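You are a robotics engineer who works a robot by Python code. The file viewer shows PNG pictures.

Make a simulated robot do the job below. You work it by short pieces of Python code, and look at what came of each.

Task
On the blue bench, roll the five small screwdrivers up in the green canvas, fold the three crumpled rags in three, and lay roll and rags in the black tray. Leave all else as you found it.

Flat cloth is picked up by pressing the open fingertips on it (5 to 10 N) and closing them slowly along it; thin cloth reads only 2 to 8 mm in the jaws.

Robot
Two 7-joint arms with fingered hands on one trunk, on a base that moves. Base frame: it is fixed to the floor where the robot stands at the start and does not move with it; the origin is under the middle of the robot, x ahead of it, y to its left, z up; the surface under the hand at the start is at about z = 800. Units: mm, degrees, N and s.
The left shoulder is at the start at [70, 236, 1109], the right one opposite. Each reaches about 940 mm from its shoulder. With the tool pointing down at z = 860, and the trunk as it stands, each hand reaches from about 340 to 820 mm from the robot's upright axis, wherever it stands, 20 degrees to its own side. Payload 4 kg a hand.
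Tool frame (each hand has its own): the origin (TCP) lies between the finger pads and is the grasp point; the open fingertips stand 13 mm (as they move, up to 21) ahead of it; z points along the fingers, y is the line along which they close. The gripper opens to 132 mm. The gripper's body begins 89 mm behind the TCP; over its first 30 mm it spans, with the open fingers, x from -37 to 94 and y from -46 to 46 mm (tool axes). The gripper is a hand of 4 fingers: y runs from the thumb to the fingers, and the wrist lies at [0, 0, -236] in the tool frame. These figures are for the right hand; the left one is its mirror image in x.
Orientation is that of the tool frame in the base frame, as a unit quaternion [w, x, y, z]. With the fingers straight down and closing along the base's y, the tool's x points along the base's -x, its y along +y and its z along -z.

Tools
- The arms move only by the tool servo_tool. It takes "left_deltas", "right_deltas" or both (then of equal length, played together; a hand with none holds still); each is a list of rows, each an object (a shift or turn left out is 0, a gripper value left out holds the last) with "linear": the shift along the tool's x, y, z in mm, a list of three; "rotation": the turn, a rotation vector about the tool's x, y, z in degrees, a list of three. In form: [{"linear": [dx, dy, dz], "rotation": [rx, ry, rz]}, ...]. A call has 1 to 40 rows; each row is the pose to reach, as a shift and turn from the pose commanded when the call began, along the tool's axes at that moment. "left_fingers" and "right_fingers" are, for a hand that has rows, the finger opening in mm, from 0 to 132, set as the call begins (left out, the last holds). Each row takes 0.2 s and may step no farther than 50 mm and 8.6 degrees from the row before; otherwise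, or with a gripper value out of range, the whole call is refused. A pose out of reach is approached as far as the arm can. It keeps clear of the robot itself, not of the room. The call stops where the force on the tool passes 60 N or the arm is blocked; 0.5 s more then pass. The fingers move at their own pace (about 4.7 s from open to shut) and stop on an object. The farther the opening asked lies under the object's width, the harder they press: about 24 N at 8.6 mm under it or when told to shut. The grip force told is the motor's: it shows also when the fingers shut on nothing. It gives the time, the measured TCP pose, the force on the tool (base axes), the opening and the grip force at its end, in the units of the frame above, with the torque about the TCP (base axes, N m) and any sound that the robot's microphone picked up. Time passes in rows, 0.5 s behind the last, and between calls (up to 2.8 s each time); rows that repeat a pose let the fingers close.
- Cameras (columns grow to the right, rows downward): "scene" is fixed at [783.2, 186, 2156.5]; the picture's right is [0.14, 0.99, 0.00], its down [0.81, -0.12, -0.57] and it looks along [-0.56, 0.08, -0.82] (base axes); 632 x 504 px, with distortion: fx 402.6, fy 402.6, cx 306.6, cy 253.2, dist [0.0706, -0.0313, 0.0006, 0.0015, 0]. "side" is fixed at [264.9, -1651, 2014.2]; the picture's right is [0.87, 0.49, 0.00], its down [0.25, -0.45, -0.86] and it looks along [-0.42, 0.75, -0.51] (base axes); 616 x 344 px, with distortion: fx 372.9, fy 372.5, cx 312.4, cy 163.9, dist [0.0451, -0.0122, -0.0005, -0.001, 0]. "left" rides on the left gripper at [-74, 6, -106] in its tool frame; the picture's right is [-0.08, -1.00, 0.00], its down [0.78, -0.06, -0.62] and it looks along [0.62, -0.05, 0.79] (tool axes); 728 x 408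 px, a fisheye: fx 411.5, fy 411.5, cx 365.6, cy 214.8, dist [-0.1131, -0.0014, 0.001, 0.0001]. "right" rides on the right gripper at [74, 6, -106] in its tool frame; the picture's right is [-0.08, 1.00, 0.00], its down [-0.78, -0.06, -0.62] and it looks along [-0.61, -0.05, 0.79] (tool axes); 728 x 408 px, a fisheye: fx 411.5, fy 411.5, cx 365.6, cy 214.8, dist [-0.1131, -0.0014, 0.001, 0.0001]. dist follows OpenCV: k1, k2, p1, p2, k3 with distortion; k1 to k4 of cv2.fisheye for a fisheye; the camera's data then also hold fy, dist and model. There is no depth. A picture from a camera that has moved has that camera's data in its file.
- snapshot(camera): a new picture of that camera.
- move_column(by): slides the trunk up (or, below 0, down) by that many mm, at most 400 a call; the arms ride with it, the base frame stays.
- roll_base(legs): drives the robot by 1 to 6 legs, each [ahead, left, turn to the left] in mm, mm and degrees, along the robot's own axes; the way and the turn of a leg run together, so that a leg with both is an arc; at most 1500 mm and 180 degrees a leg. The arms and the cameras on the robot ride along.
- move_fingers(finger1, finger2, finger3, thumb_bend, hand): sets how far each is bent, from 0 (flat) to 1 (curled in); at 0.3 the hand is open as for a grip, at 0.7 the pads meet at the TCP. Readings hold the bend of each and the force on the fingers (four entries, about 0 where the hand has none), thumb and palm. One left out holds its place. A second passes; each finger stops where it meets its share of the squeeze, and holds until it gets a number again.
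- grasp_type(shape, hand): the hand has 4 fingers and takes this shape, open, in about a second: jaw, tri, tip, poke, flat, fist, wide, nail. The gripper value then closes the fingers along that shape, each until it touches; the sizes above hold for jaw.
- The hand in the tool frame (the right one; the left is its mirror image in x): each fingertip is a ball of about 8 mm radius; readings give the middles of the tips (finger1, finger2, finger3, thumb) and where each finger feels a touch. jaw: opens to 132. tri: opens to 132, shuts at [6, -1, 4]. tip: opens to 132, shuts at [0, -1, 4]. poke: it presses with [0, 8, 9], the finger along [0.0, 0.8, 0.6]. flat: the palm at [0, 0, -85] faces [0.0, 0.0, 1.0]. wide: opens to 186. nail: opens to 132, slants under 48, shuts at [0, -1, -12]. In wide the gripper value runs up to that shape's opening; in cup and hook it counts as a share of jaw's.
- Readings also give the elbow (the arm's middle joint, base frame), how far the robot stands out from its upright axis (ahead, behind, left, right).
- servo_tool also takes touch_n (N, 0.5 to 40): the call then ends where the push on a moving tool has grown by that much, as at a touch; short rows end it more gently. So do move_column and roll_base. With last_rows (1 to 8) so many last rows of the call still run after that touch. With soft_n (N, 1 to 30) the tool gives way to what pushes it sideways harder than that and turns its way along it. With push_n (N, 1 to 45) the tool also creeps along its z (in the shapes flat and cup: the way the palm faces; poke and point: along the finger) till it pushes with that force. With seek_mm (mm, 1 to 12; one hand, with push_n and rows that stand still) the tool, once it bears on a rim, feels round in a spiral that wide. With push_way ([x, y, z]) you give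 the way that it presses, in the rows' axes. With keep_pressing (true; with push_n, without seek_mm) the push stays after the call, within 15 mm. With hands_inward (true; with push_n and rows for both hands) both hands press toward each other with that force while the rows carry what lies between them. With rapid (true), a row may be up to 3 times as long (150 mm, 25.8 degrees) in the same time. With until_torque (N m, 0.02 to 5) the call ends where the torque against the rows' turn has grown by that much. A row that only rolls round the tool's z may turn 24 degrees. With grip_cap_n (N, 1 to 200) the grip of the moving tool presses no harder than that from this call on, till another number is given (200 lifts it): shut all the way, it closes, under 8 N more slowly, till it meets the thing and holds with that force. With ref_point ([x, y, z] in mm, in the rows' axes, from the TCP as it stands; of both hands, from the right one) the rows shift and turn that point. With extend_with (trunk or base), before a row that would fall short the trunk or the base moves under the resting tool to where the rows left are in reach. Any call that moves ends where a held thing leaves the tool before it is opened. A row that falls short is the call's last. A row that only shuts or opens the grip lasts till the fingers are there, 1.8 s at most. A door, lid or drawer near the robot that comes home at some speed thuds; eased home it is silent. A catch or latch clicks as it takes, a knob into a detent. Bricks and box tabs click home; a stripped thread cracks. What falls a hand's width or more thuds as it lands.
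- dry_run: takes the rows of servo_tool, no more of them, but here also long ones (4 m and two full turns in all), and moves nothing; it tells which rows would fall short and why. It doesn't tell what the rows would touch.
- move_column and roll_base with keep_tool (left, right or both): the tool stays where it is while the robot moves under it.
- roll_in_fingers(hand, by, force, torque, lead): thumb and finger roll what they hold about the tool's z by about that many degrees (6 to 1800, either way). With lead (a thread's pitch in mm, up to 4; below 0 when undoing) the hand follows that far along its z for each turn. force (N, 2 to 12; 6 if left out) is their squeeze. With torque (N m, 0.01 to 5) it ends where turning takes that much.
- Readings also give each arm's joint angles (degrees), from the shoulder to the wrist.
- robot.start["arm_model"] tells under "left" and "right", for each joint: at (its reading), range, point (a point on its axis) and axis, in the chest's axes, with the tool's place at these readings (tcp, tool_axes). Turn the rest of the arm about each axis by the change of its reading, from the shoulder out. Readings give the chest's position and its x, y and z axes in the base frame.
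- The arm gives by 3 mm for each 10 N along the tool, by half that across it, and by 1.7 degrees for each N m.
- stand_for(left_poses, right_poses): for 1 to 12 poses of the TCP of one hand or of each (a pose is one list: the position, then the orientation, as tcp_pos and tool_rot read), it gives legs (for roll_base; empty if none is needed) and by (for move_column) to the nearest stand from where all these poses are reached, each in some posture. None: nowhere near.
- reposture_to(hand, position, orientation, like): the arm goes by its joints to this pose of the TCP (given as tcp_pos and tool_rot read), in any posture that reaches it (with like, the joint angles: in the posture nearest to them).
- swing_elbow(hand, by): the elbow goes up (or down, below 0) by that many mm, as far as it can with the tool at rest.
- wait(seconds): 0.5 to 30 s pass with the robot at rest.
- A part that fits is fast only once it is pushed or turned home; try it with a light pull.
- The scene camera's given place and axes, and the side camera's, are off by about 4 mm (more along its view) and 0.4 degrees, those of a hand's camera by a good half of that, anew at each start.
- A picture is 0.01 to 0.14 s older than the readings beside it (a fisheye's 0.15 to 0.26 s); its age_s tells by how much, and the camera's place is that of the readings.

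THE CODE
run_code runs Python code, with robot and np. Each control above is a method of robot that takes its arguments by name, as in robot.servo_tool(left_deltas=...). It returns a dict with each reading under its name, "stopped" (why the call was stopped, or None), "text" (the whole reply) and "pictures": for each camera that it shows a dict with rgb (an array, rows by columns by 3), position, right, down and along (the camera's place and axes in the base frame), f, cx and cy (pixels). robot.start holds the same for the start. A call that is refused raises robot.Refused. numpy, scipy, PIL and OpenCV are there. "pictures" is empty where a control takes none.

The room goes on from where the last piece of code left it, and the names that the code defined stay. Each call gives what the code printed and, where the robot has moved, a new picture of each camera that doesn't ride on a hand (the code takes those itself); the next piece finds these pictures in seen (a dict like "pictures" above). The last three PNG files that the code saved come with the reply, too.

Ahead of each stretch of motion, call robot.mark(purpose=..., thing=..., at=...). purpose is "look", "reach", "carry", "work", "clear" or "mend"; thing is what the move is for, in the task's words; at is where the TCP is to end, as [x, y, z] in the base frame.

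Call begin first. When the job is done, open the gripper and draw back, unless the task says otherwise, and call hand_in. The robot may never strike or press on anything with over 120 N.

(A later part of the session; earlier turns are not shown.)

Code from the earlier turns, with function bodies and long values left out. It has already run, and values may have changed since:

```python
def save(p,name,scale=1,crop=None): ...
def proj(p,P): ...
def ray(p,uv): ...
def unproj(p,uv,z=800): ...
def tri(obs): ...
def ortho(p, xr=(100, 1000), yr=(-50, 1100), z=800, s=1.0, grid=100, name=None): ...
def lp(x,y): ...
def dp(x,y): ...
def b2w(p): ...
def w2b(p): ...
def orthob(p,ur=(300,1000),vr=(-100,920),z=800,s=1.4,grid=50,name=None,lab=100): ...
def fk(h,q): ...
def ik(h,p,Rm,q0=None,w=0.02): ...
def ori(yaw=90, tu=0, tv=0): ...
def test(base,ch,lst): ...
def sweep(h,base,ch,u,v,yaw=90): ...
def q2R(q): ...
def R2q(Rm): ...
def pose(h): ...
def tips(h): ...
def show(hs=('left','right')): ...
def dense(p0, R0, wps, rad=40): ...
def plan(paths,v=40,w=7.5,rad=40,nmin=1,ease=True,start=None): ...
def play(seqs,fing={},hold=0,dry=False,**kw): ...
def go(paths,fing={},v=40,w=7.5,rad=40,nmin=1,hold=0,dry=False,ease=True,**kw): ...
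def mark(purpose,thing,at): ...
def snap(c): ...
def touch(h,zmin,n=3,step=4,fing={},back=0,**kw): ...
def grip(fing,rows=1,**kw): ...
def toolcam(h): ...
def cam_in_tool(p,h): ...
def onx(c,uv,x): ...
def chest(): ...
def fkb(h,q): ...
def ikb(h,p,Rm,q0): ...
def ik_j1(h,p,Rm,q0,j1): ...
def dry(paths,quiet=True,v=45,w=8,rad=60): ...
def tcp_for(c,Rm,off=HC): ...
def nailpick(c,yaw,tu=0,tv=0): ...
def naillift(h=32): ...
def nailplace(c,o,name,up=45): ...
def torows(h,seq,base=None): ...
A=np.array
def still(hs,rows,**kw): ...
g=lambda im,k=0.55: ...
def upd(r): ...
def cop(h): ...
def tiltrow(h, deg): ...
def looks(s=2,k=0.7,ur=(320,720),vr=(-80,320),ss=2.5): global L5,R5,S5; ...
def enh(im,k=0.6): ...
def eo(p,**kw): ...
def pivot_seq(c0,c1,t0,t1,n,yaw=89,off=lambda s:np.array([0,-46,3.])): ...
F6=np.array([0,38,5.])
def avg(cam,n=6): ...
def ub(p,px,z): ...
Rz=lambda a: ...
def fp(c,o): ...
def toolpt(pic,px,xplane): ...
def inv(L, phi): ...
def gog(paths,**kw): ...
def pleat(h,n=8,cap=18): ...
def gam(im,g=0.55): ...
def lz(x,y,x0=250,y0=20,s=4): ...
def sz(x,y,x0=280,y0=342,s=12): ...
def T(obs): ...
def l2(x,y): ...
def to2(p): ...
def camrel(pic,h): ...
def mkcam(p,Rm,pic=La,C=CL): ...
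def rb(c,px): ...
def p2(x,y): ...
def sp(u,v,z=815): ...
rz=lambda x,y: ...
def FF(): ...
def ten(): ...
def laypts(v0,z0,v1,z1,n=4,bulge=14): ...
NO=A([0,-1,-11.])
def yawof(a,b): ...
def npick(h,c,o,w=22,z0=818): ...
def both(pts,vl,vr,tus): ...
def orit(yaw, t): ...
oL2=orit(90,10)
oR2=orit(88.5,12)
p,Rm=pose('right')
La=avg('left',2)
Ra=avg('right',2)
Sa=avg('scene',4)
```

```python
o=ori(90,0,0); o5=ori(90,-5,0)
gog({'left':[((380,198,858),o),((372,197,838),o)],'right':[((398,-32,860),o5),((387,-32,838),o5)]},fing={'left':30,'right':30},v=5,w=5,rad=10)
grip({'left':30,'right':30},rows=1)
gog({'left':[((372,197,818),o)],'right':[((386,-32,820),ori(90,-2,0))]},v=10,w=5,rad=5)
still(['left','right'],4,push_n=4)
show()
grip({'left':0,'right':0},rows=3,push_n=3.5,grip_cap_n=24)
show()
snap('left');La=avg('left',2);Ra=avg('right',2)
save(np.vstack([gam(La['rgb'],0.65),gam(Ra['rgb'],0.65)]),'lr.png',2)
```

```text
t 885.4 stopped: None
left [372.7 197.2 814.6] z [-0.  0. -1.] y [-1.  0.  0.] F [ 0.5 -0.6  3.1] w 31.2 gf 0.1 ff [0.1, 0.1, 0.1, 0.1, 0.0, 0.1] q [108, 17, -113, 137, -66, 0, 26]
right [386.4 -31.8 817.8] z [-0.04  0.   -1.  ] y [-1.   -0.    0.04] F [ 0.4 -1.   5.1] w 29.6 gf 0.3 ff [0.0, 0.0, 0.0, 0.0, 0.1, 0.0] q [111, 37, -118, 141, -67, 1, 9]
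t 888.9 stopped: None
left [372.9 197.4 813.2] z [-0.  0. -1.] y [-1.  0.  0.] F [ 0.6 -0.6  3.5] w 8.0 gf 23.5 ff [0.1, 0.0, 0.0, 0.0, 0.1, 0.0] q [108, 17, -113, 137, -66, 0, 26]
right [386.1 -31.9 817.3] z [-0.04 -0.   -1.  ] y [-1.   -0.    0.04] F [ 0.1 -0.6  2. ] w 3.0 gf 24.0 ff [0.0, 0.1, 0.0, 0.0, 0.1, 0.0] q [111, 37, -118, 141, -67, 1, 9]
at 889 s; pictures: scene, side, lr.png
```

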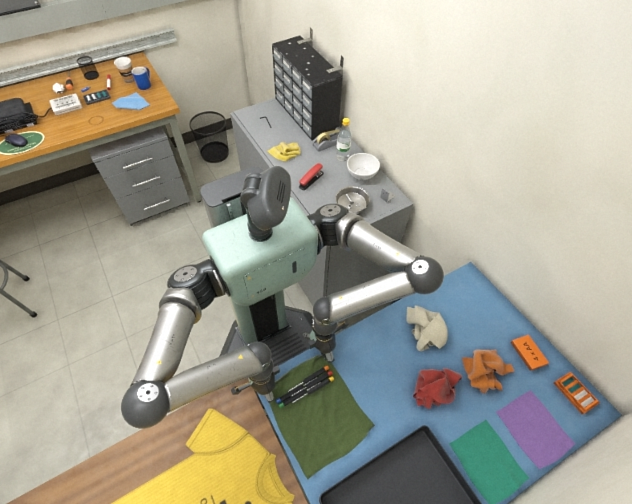

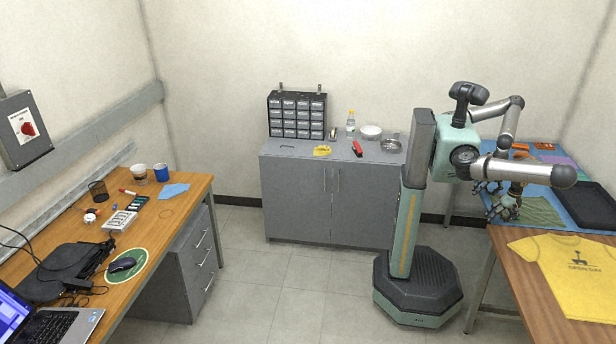

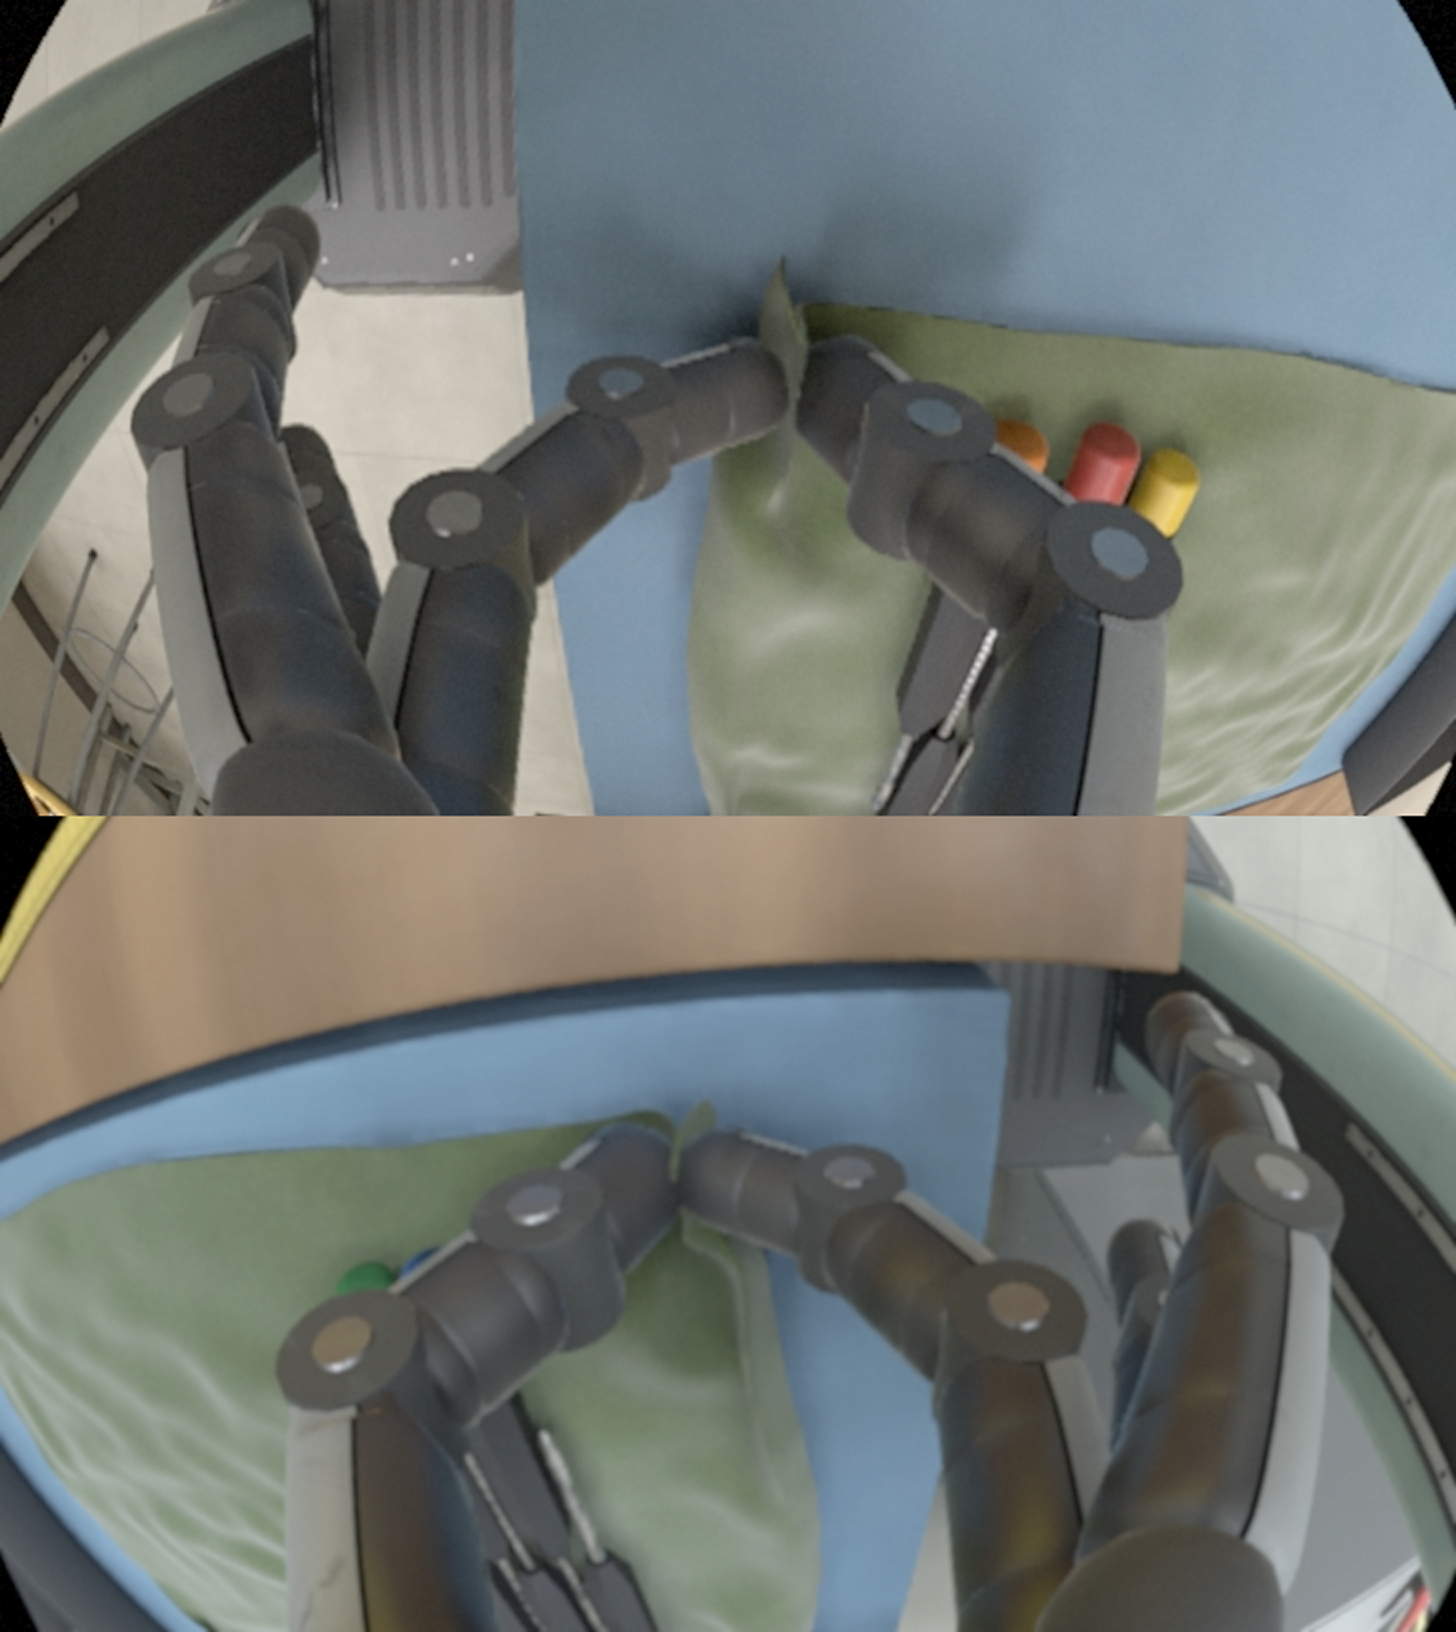

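```python
mark('work','roll the screwdrivers up in the canvas: flap over them',(480,198,826))
P={'left':[((380,198,840),o),((397,198,857),o),((422,198,863),o),((450,198,853),o)],
   'right':[((394,-33,842),ori(90,-4,0)),((412,-33,859),ori(90,-3,0)),((436,-33,865),ori(90,-1,0)),((462,-33,855),o)]}
gog(P,v=10,w=5,rad=10,hold=2)
show();print(ten())
snap('left');La=avg('left',2);Ra=avg('right',2);Sa=avg('scene',3)
save(np.vstack([gam(La['rgb'],0.65),gam(Ra['rgb'],0.65)]),'lr.png',2)
save(gam(eo(Sa,ur=(340,540),vr=(-80,240),z=809,s=4,grid=10),0.7),'a.png')
```

```text
t 892.8 stopped: None
left [449.1 198.4 852.4] z [ 0.  0. -1.] y [-1.   -0.01  0.  ] F [-0.2 -0.2 -0.1] w 8.0 gf 23.8 ff [0.0, 0.0, 0.1, 0.0, 0.0, 0.0] q [113, 21, -112, 126, -67, 10, 13]
right [461.6 -33.4 853.5] z [ 0.    0.01 -1.  ] y [-1.  0. -0.] F [-0.3 -0.1 -0.1] w 3.0 gf 23.9 ff [0.1, 0.0, 0.1, 0.0, 0.1, 0.0] q [116, 38, -116, 130, -69, 9, 0]
(array([-0.1, -0.4,  0.2]), array([-0.2,  0.1,  0. ]))
at 893 s; pictures: scene, side, lr.png, a.png
```

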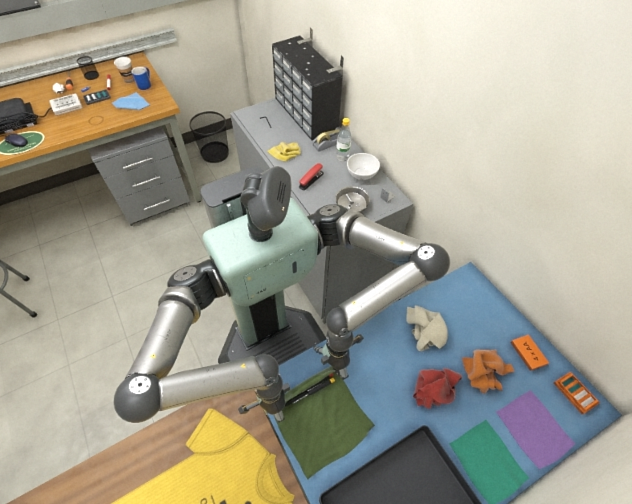

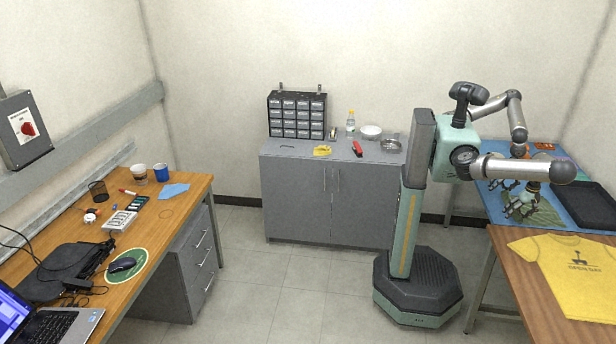

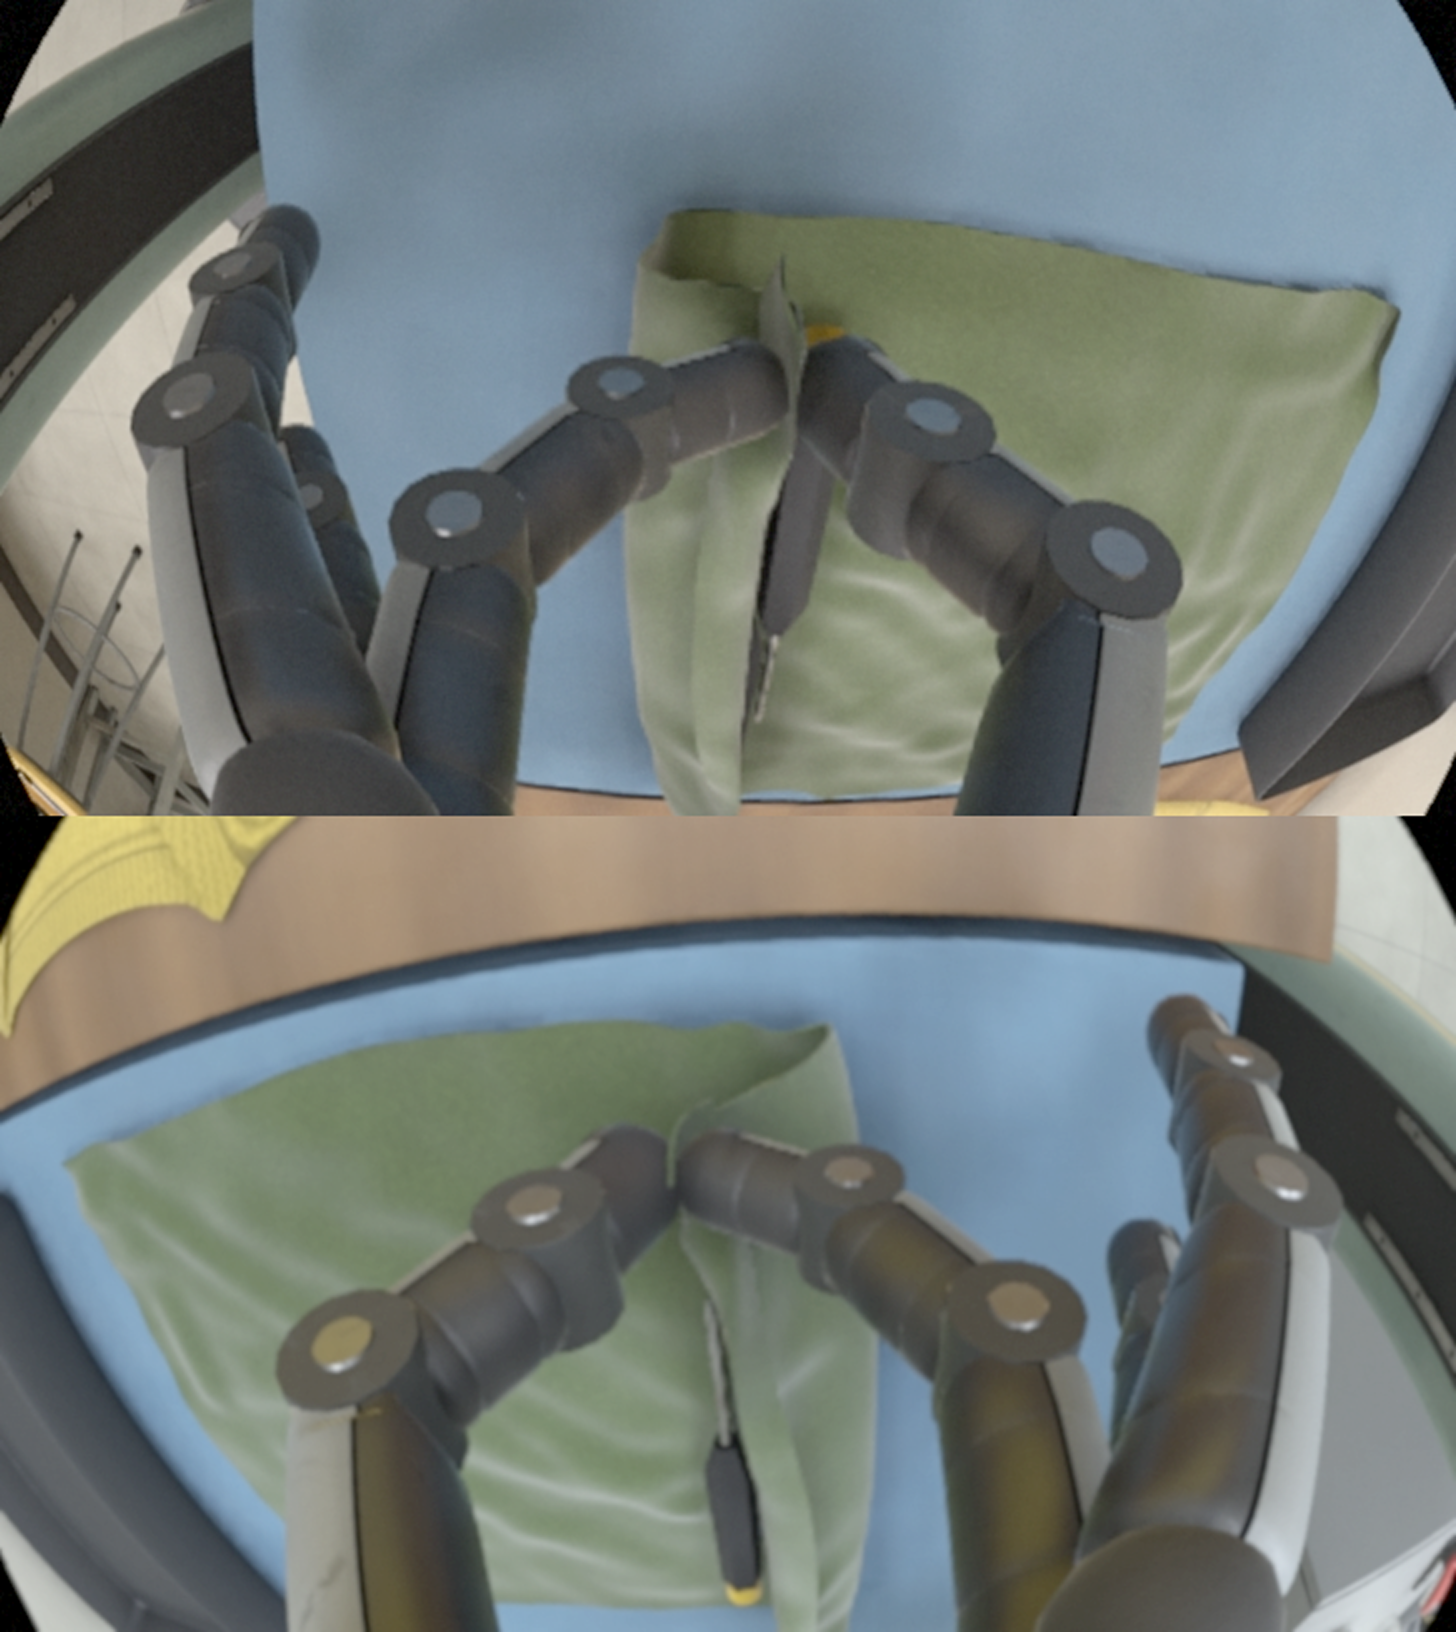

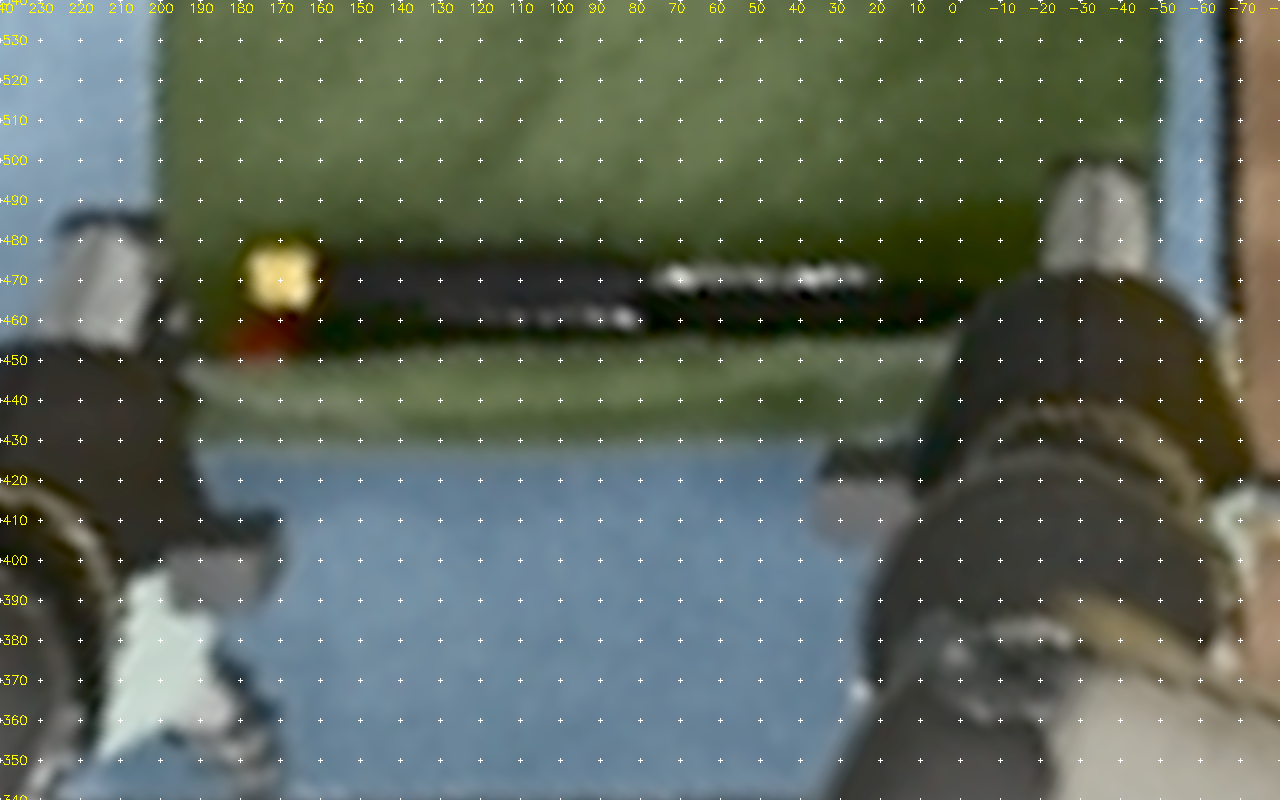

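```python
P={'left':[((472,198,840),o),((486,198,824),o)],
   'right':[((482,-33,842),o),((494,-33,826),o)]}
gog(P,v=7,w=5,rad=10,hold=2)
show();print(ten())
snap('left');La=avg('left',2);Ra=avg('right',2);Sa=avg('scene',3)
save(np.vstack([gam(La['rgb'],0.65),gam(Ra['rgb'],0.65)]),'lr.png',2)
save(gam(eo(Sa,ur=(380,700),vr=(-80,240),z=809,s=3,grid=10),0.7),'a.png')
```

```text
t 895.1 stopped: None
left [486.4 198.  824.2] z [ 0. -0. -1.] y [-1.  0. -0.] F [-0.3 -0.7  0.5] w 8.0 gf 24.0 ff [0.0, 0.1, 0.0, 0.0, 0.0, 0.1] q [110, 20, -115, 118, -66, 8, 5]
right [493.7 -33.3 826.4] z [-0. -0. -1.] y [-1.  0.  0.] F [-0.2 -0.2  0.2] w 3.0 gf 23.8 ff [0.0, 0.0, 0.1, 0.0, 0.1, 0.0] q [112, 36, -118, 122, -68, 7, -6]
(array([-0.4, -0.5,  0.5]), array([-0.2, -0.1,  0.2]))
at 895 s; pictures: scene, side, lr.png, a.png
```

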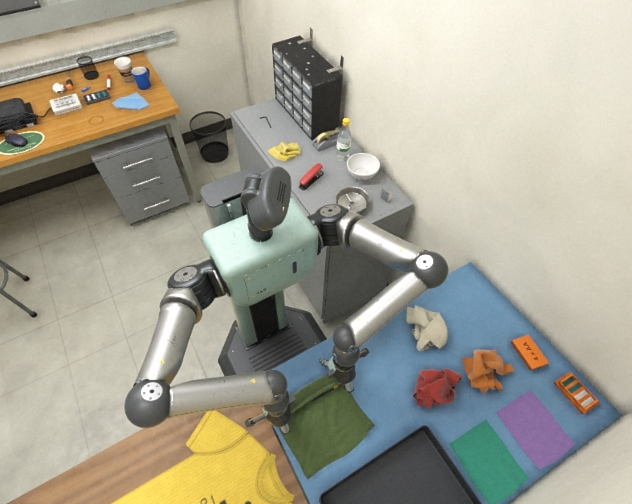

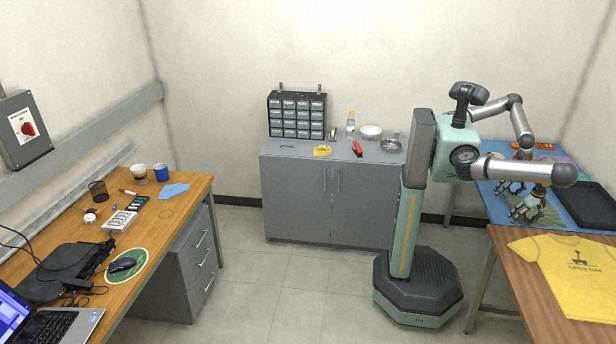

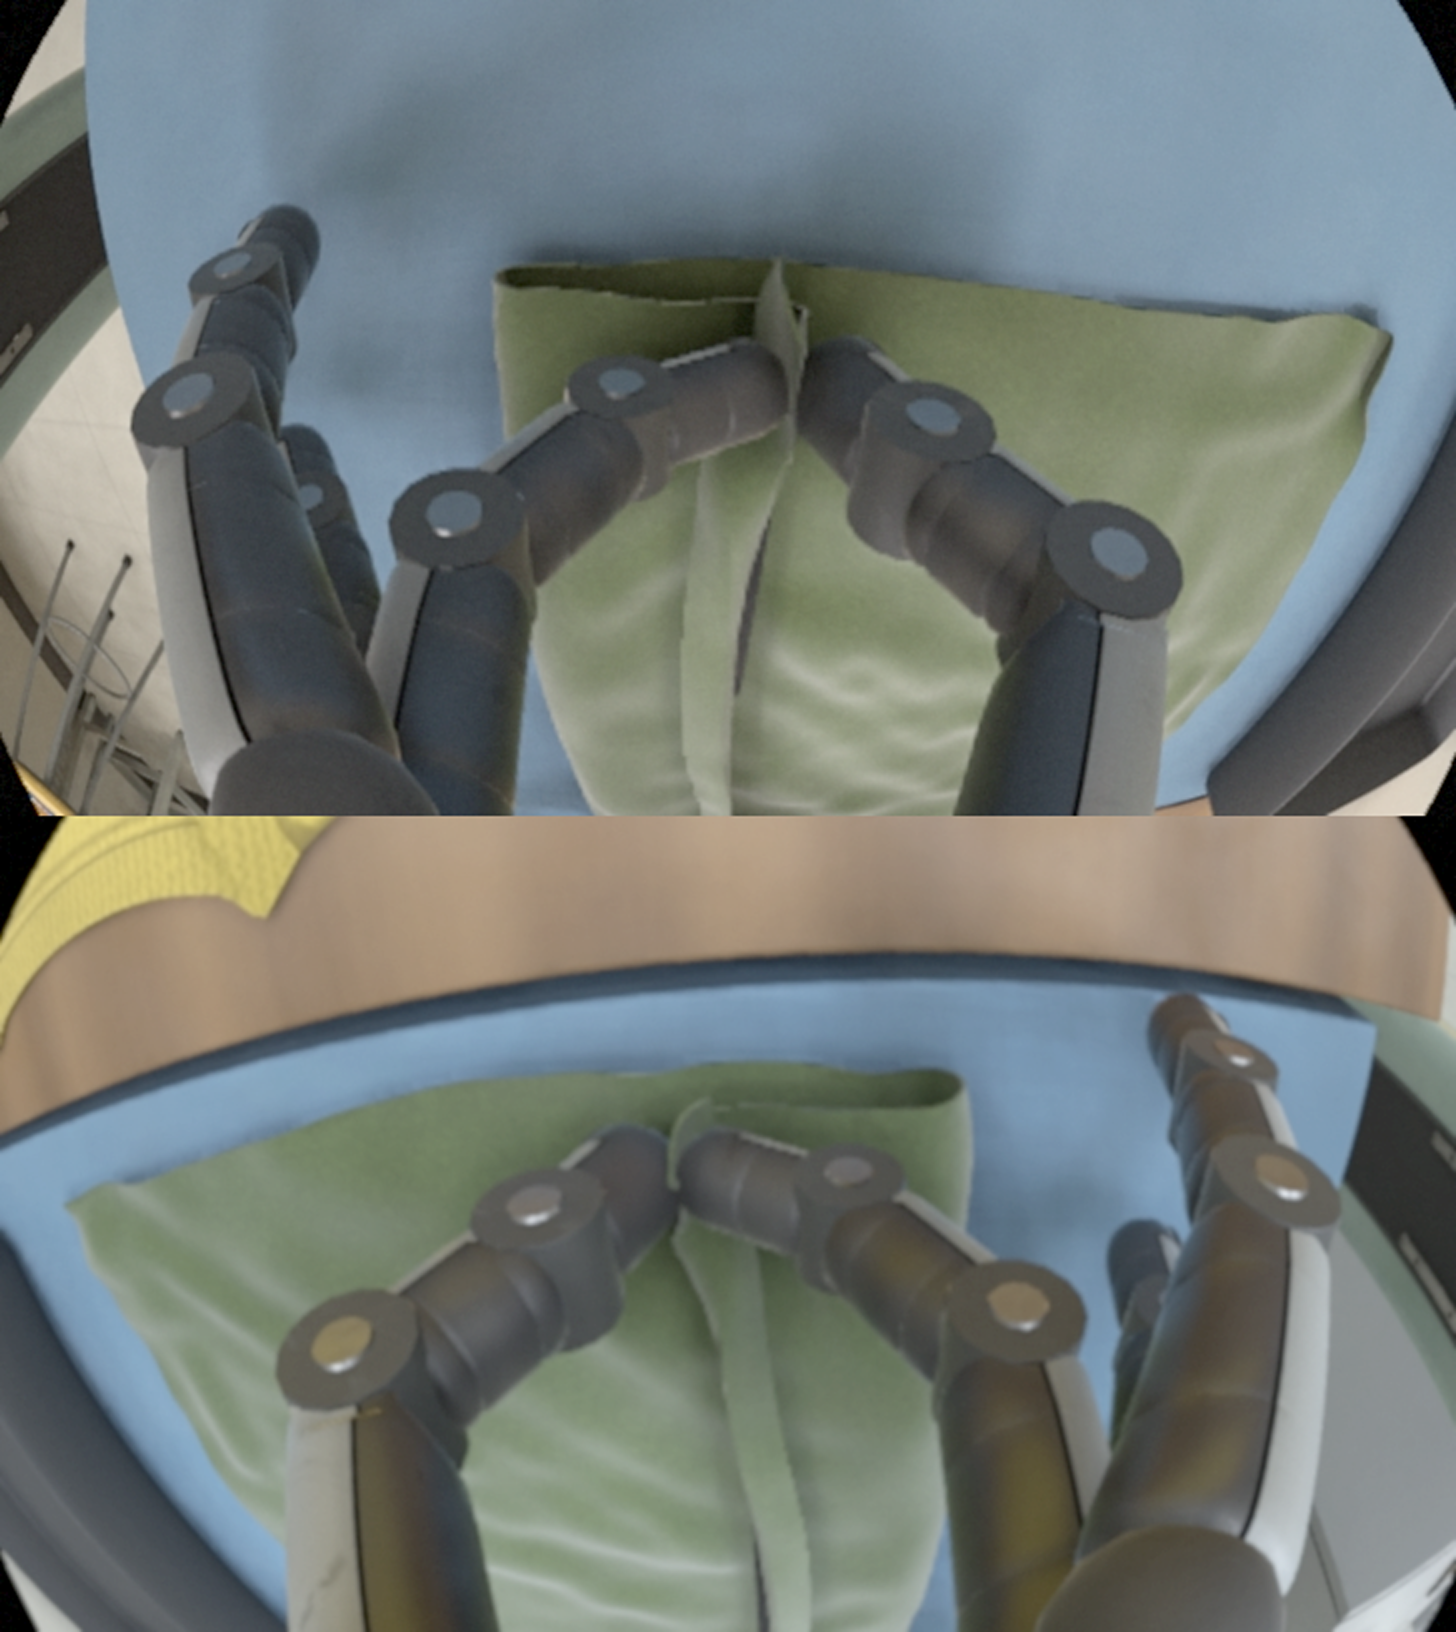

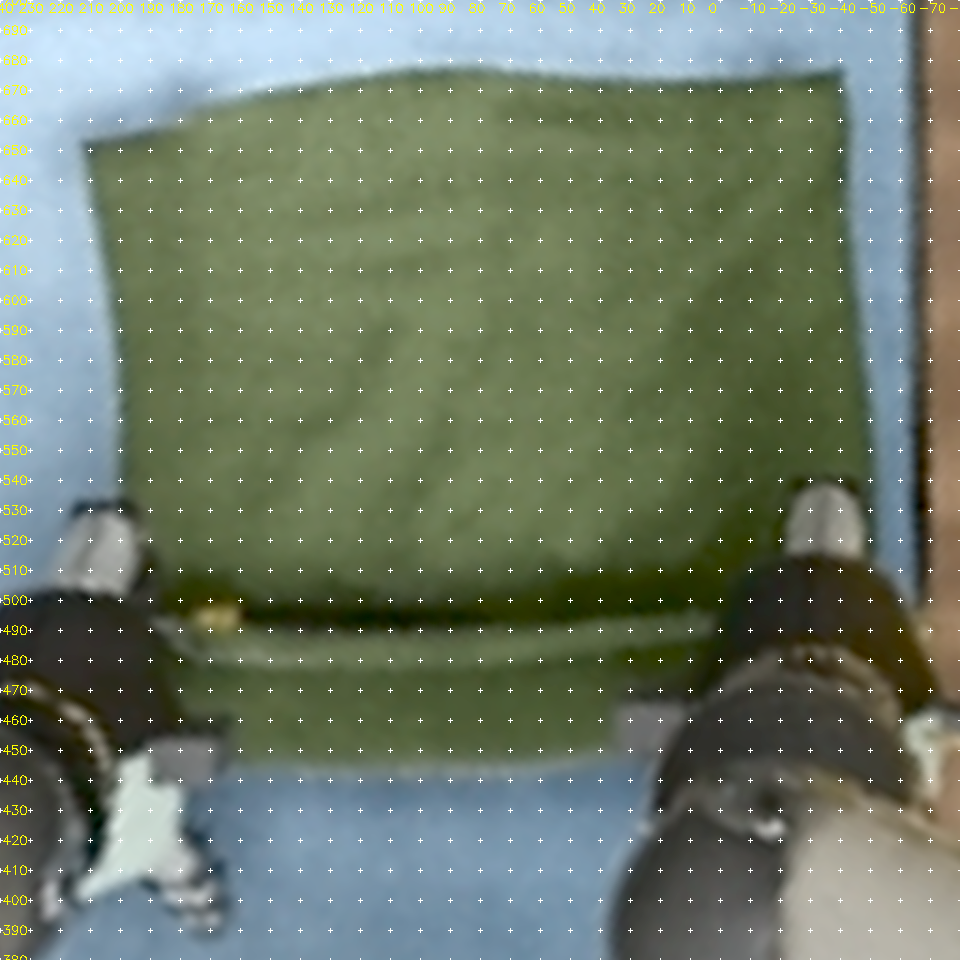

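```python
P={'left':[((508,198,823),o),((518,198,818),o)],
   'right':[((512,-33,825),o),((521,-33,820),o)]}
gog(P,v=7,w=5,rad=5,hold=2)
show();print(ten());print(np.round(tips('left'),1))
snap('left');La=avg('left',2);Ra=avg('right',2);Sa=avg('scene',3)
save(np.vstack([gam(La['rgb'],0.65),gam(Ra['rgb'],0.65)]),'lr.png',2)
save(gam(eo(Sa,ur=(380,700),vr=(-80,240),z=809,s=3,grid=10),0.7),'a.png')
```

```text
t 897.0 stopped: None
left [517.6 198.  817.5] z [-0.  0. -1.] y [-1.  0.  0.] F [-0.1 -0.9  0.5] w 8.0 gf 23.9 ff [0.0, 0.0, 0.0, 0.1, 0.0, 0.0] q [109, 19, -116, 111, -65, 9, 0]
right [521.3 -32.2 819.4] z [ 0.  0. -1.] y [-1.   -0.01 -0.  ] F [-0.3 -0.3  0.2] w 3.0 gf 24.5 ff [0.1, 0.1, 0.0, 0.1, 0.0, 0.0] q [111, 34, -120, 117, -66, 7, -10]
(array([-0.1, -0.8,  0.4]), array([-0.2, -0.3,  0.2]))
[[440.3 221.3 813.4]
 [521.4 197.3 814.9]
 [433.4 175.  815.4]
 [536.8 197.8 816. ]]
at 898 s; pictures: scene, side, lr.png, a.png
```

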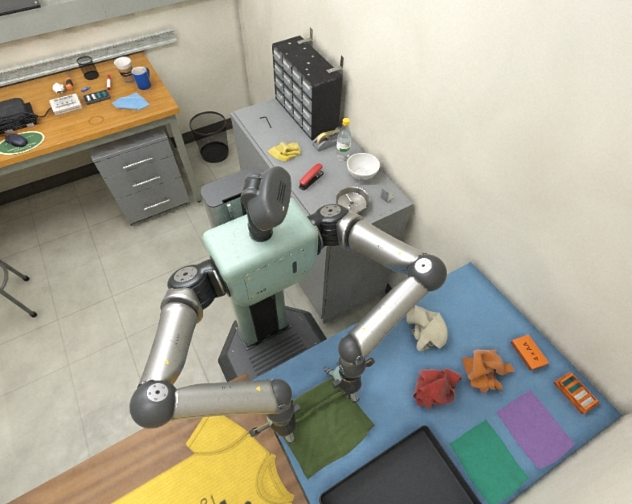

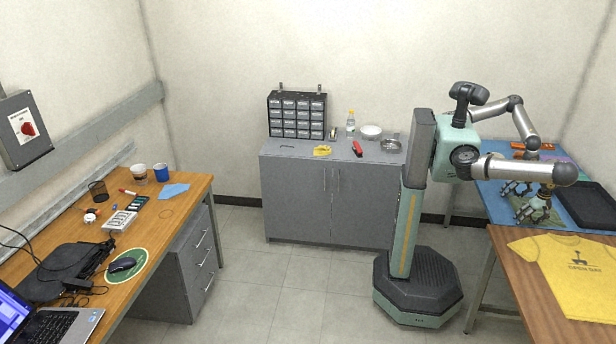

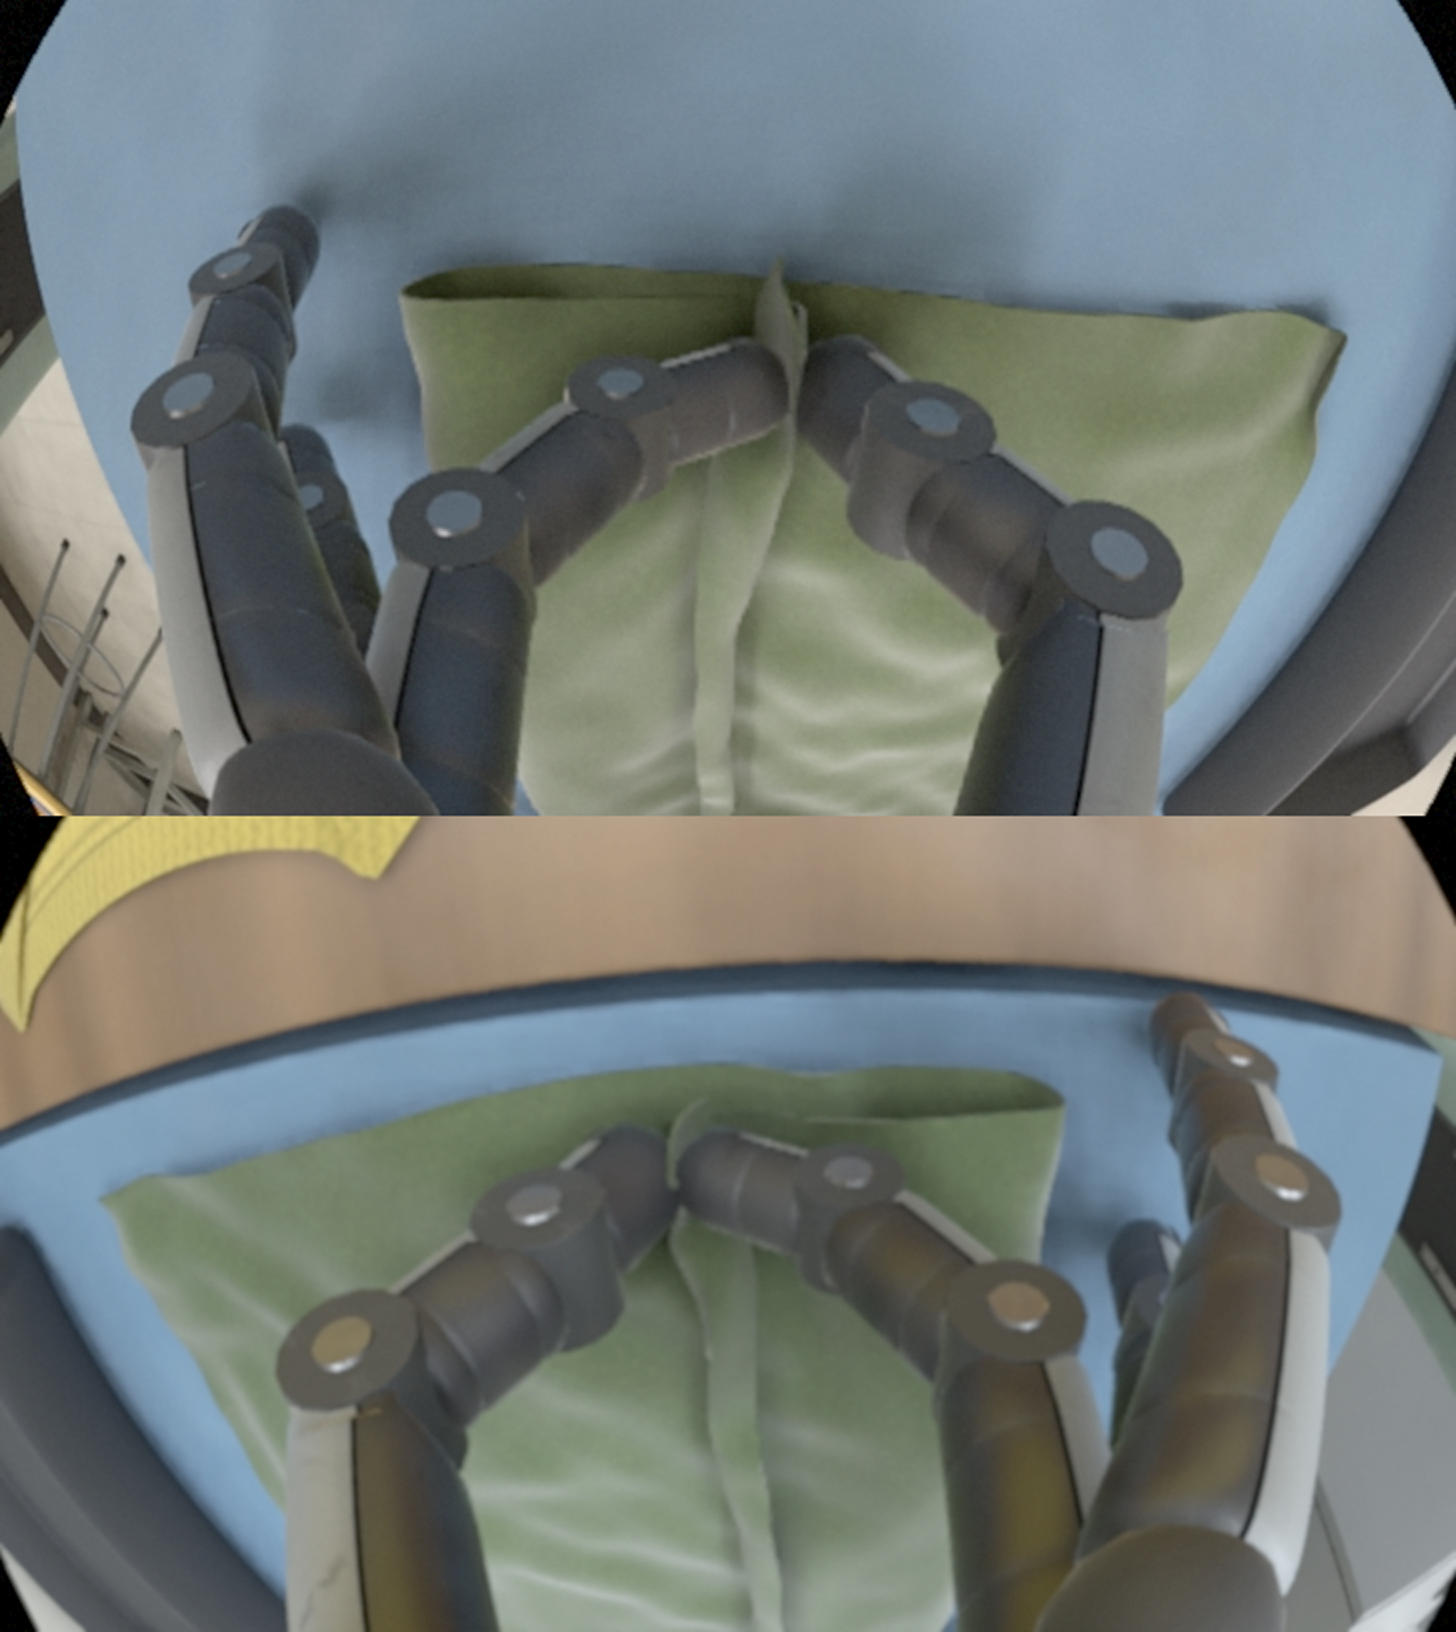

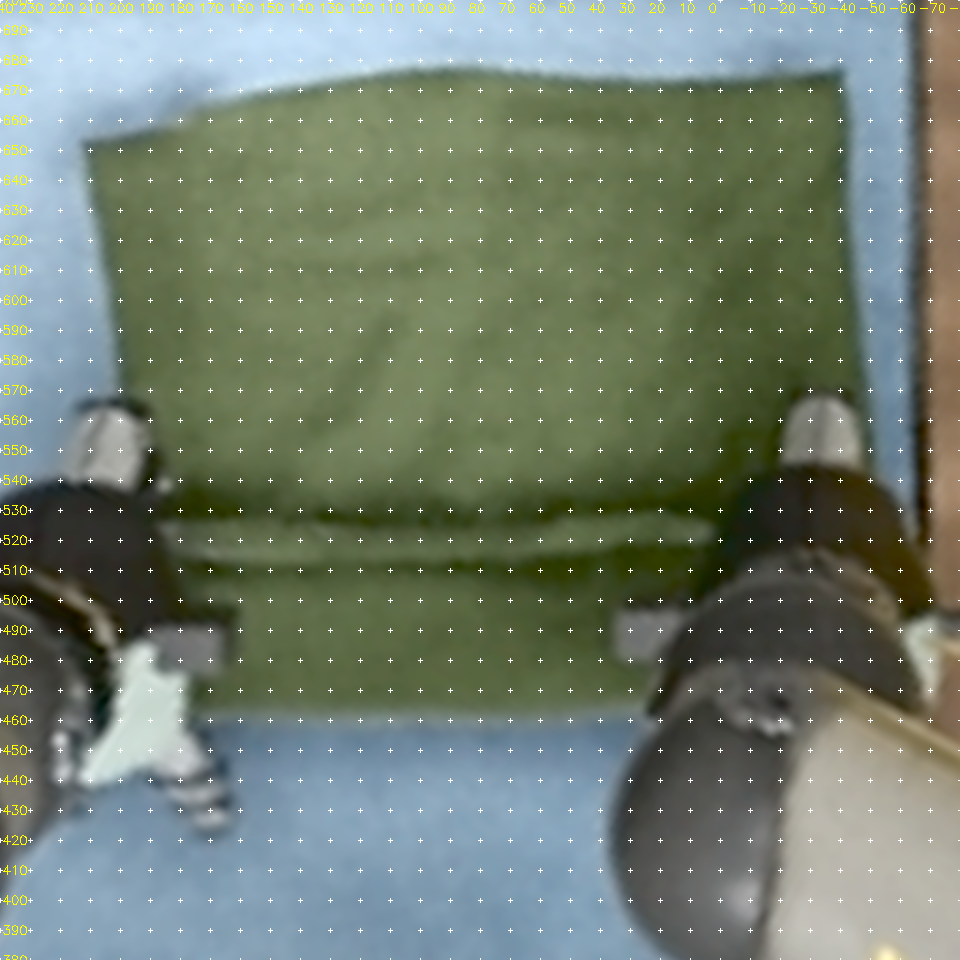

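```python
gog({'left':[((515,198,814.5),o)],'right':[((518,-33,816.5),o)]},v=7,w=5,rad=5)
grip({'left':16,'right':14},rows=2)
o18=ori(90,18,0)
gog({'left':[((515,199,845),o),(tcp_for(A([468,176,872.]),o18,F6),o18)],'right':[((518,-34,847),o),(tcp_for(A([470,-6,874.]),o18,F6),o18)]},v=14,w=6,rad=12)
upd(robot.grasp_type(shape='jaw',hand='right'));upd(robot.grasp_type(shape='jaw',hand='left'))
show()
snap('left');La=avg('left',2);Ra=avg('right',2);Sa=avg('scene',3)
save(np.vstack([gam(La['rgb'],0.65),gam(Ra['rgb'],0.65)]),'lr.png',2)
save(np.hstack([gam(eo(La,ur=(420,580),vr=(70,240),z=815,s=4,grid=10),0.7),gam(eo(Ra,ur=(420,580),vr=(-70,100),z=817,s=4,grid=10),0.7)]),'c.png')
```

```text
t 903.6 stopped: None
left [502.5 175.7 888.2] z [ 0.31  0.   -0.95] y [-0.95  0.   -0.31] F [-0.3 -0.8  0.3] w 131.9 gf 0.1 ff [0.0, 0.0, 0.1, 0.1, 0.0, 0.0] q [118, 16, -110, 127, -70, -3, 19]
right [504.9  -7.3 889.7] z [ 0.3   0.01 -0.95] y [-0.95 -0.   -0.3 ] F [-0.1 -0.2  0.2] w 131.1 gf 0.1 ff [0.1, 0.0, 0.0, 0.0, 0.0, 0.1] q [119, 34, -114, 135, -71, -5, 8]
at 904 s; pictures: scene, side, lr.png, c.png
```

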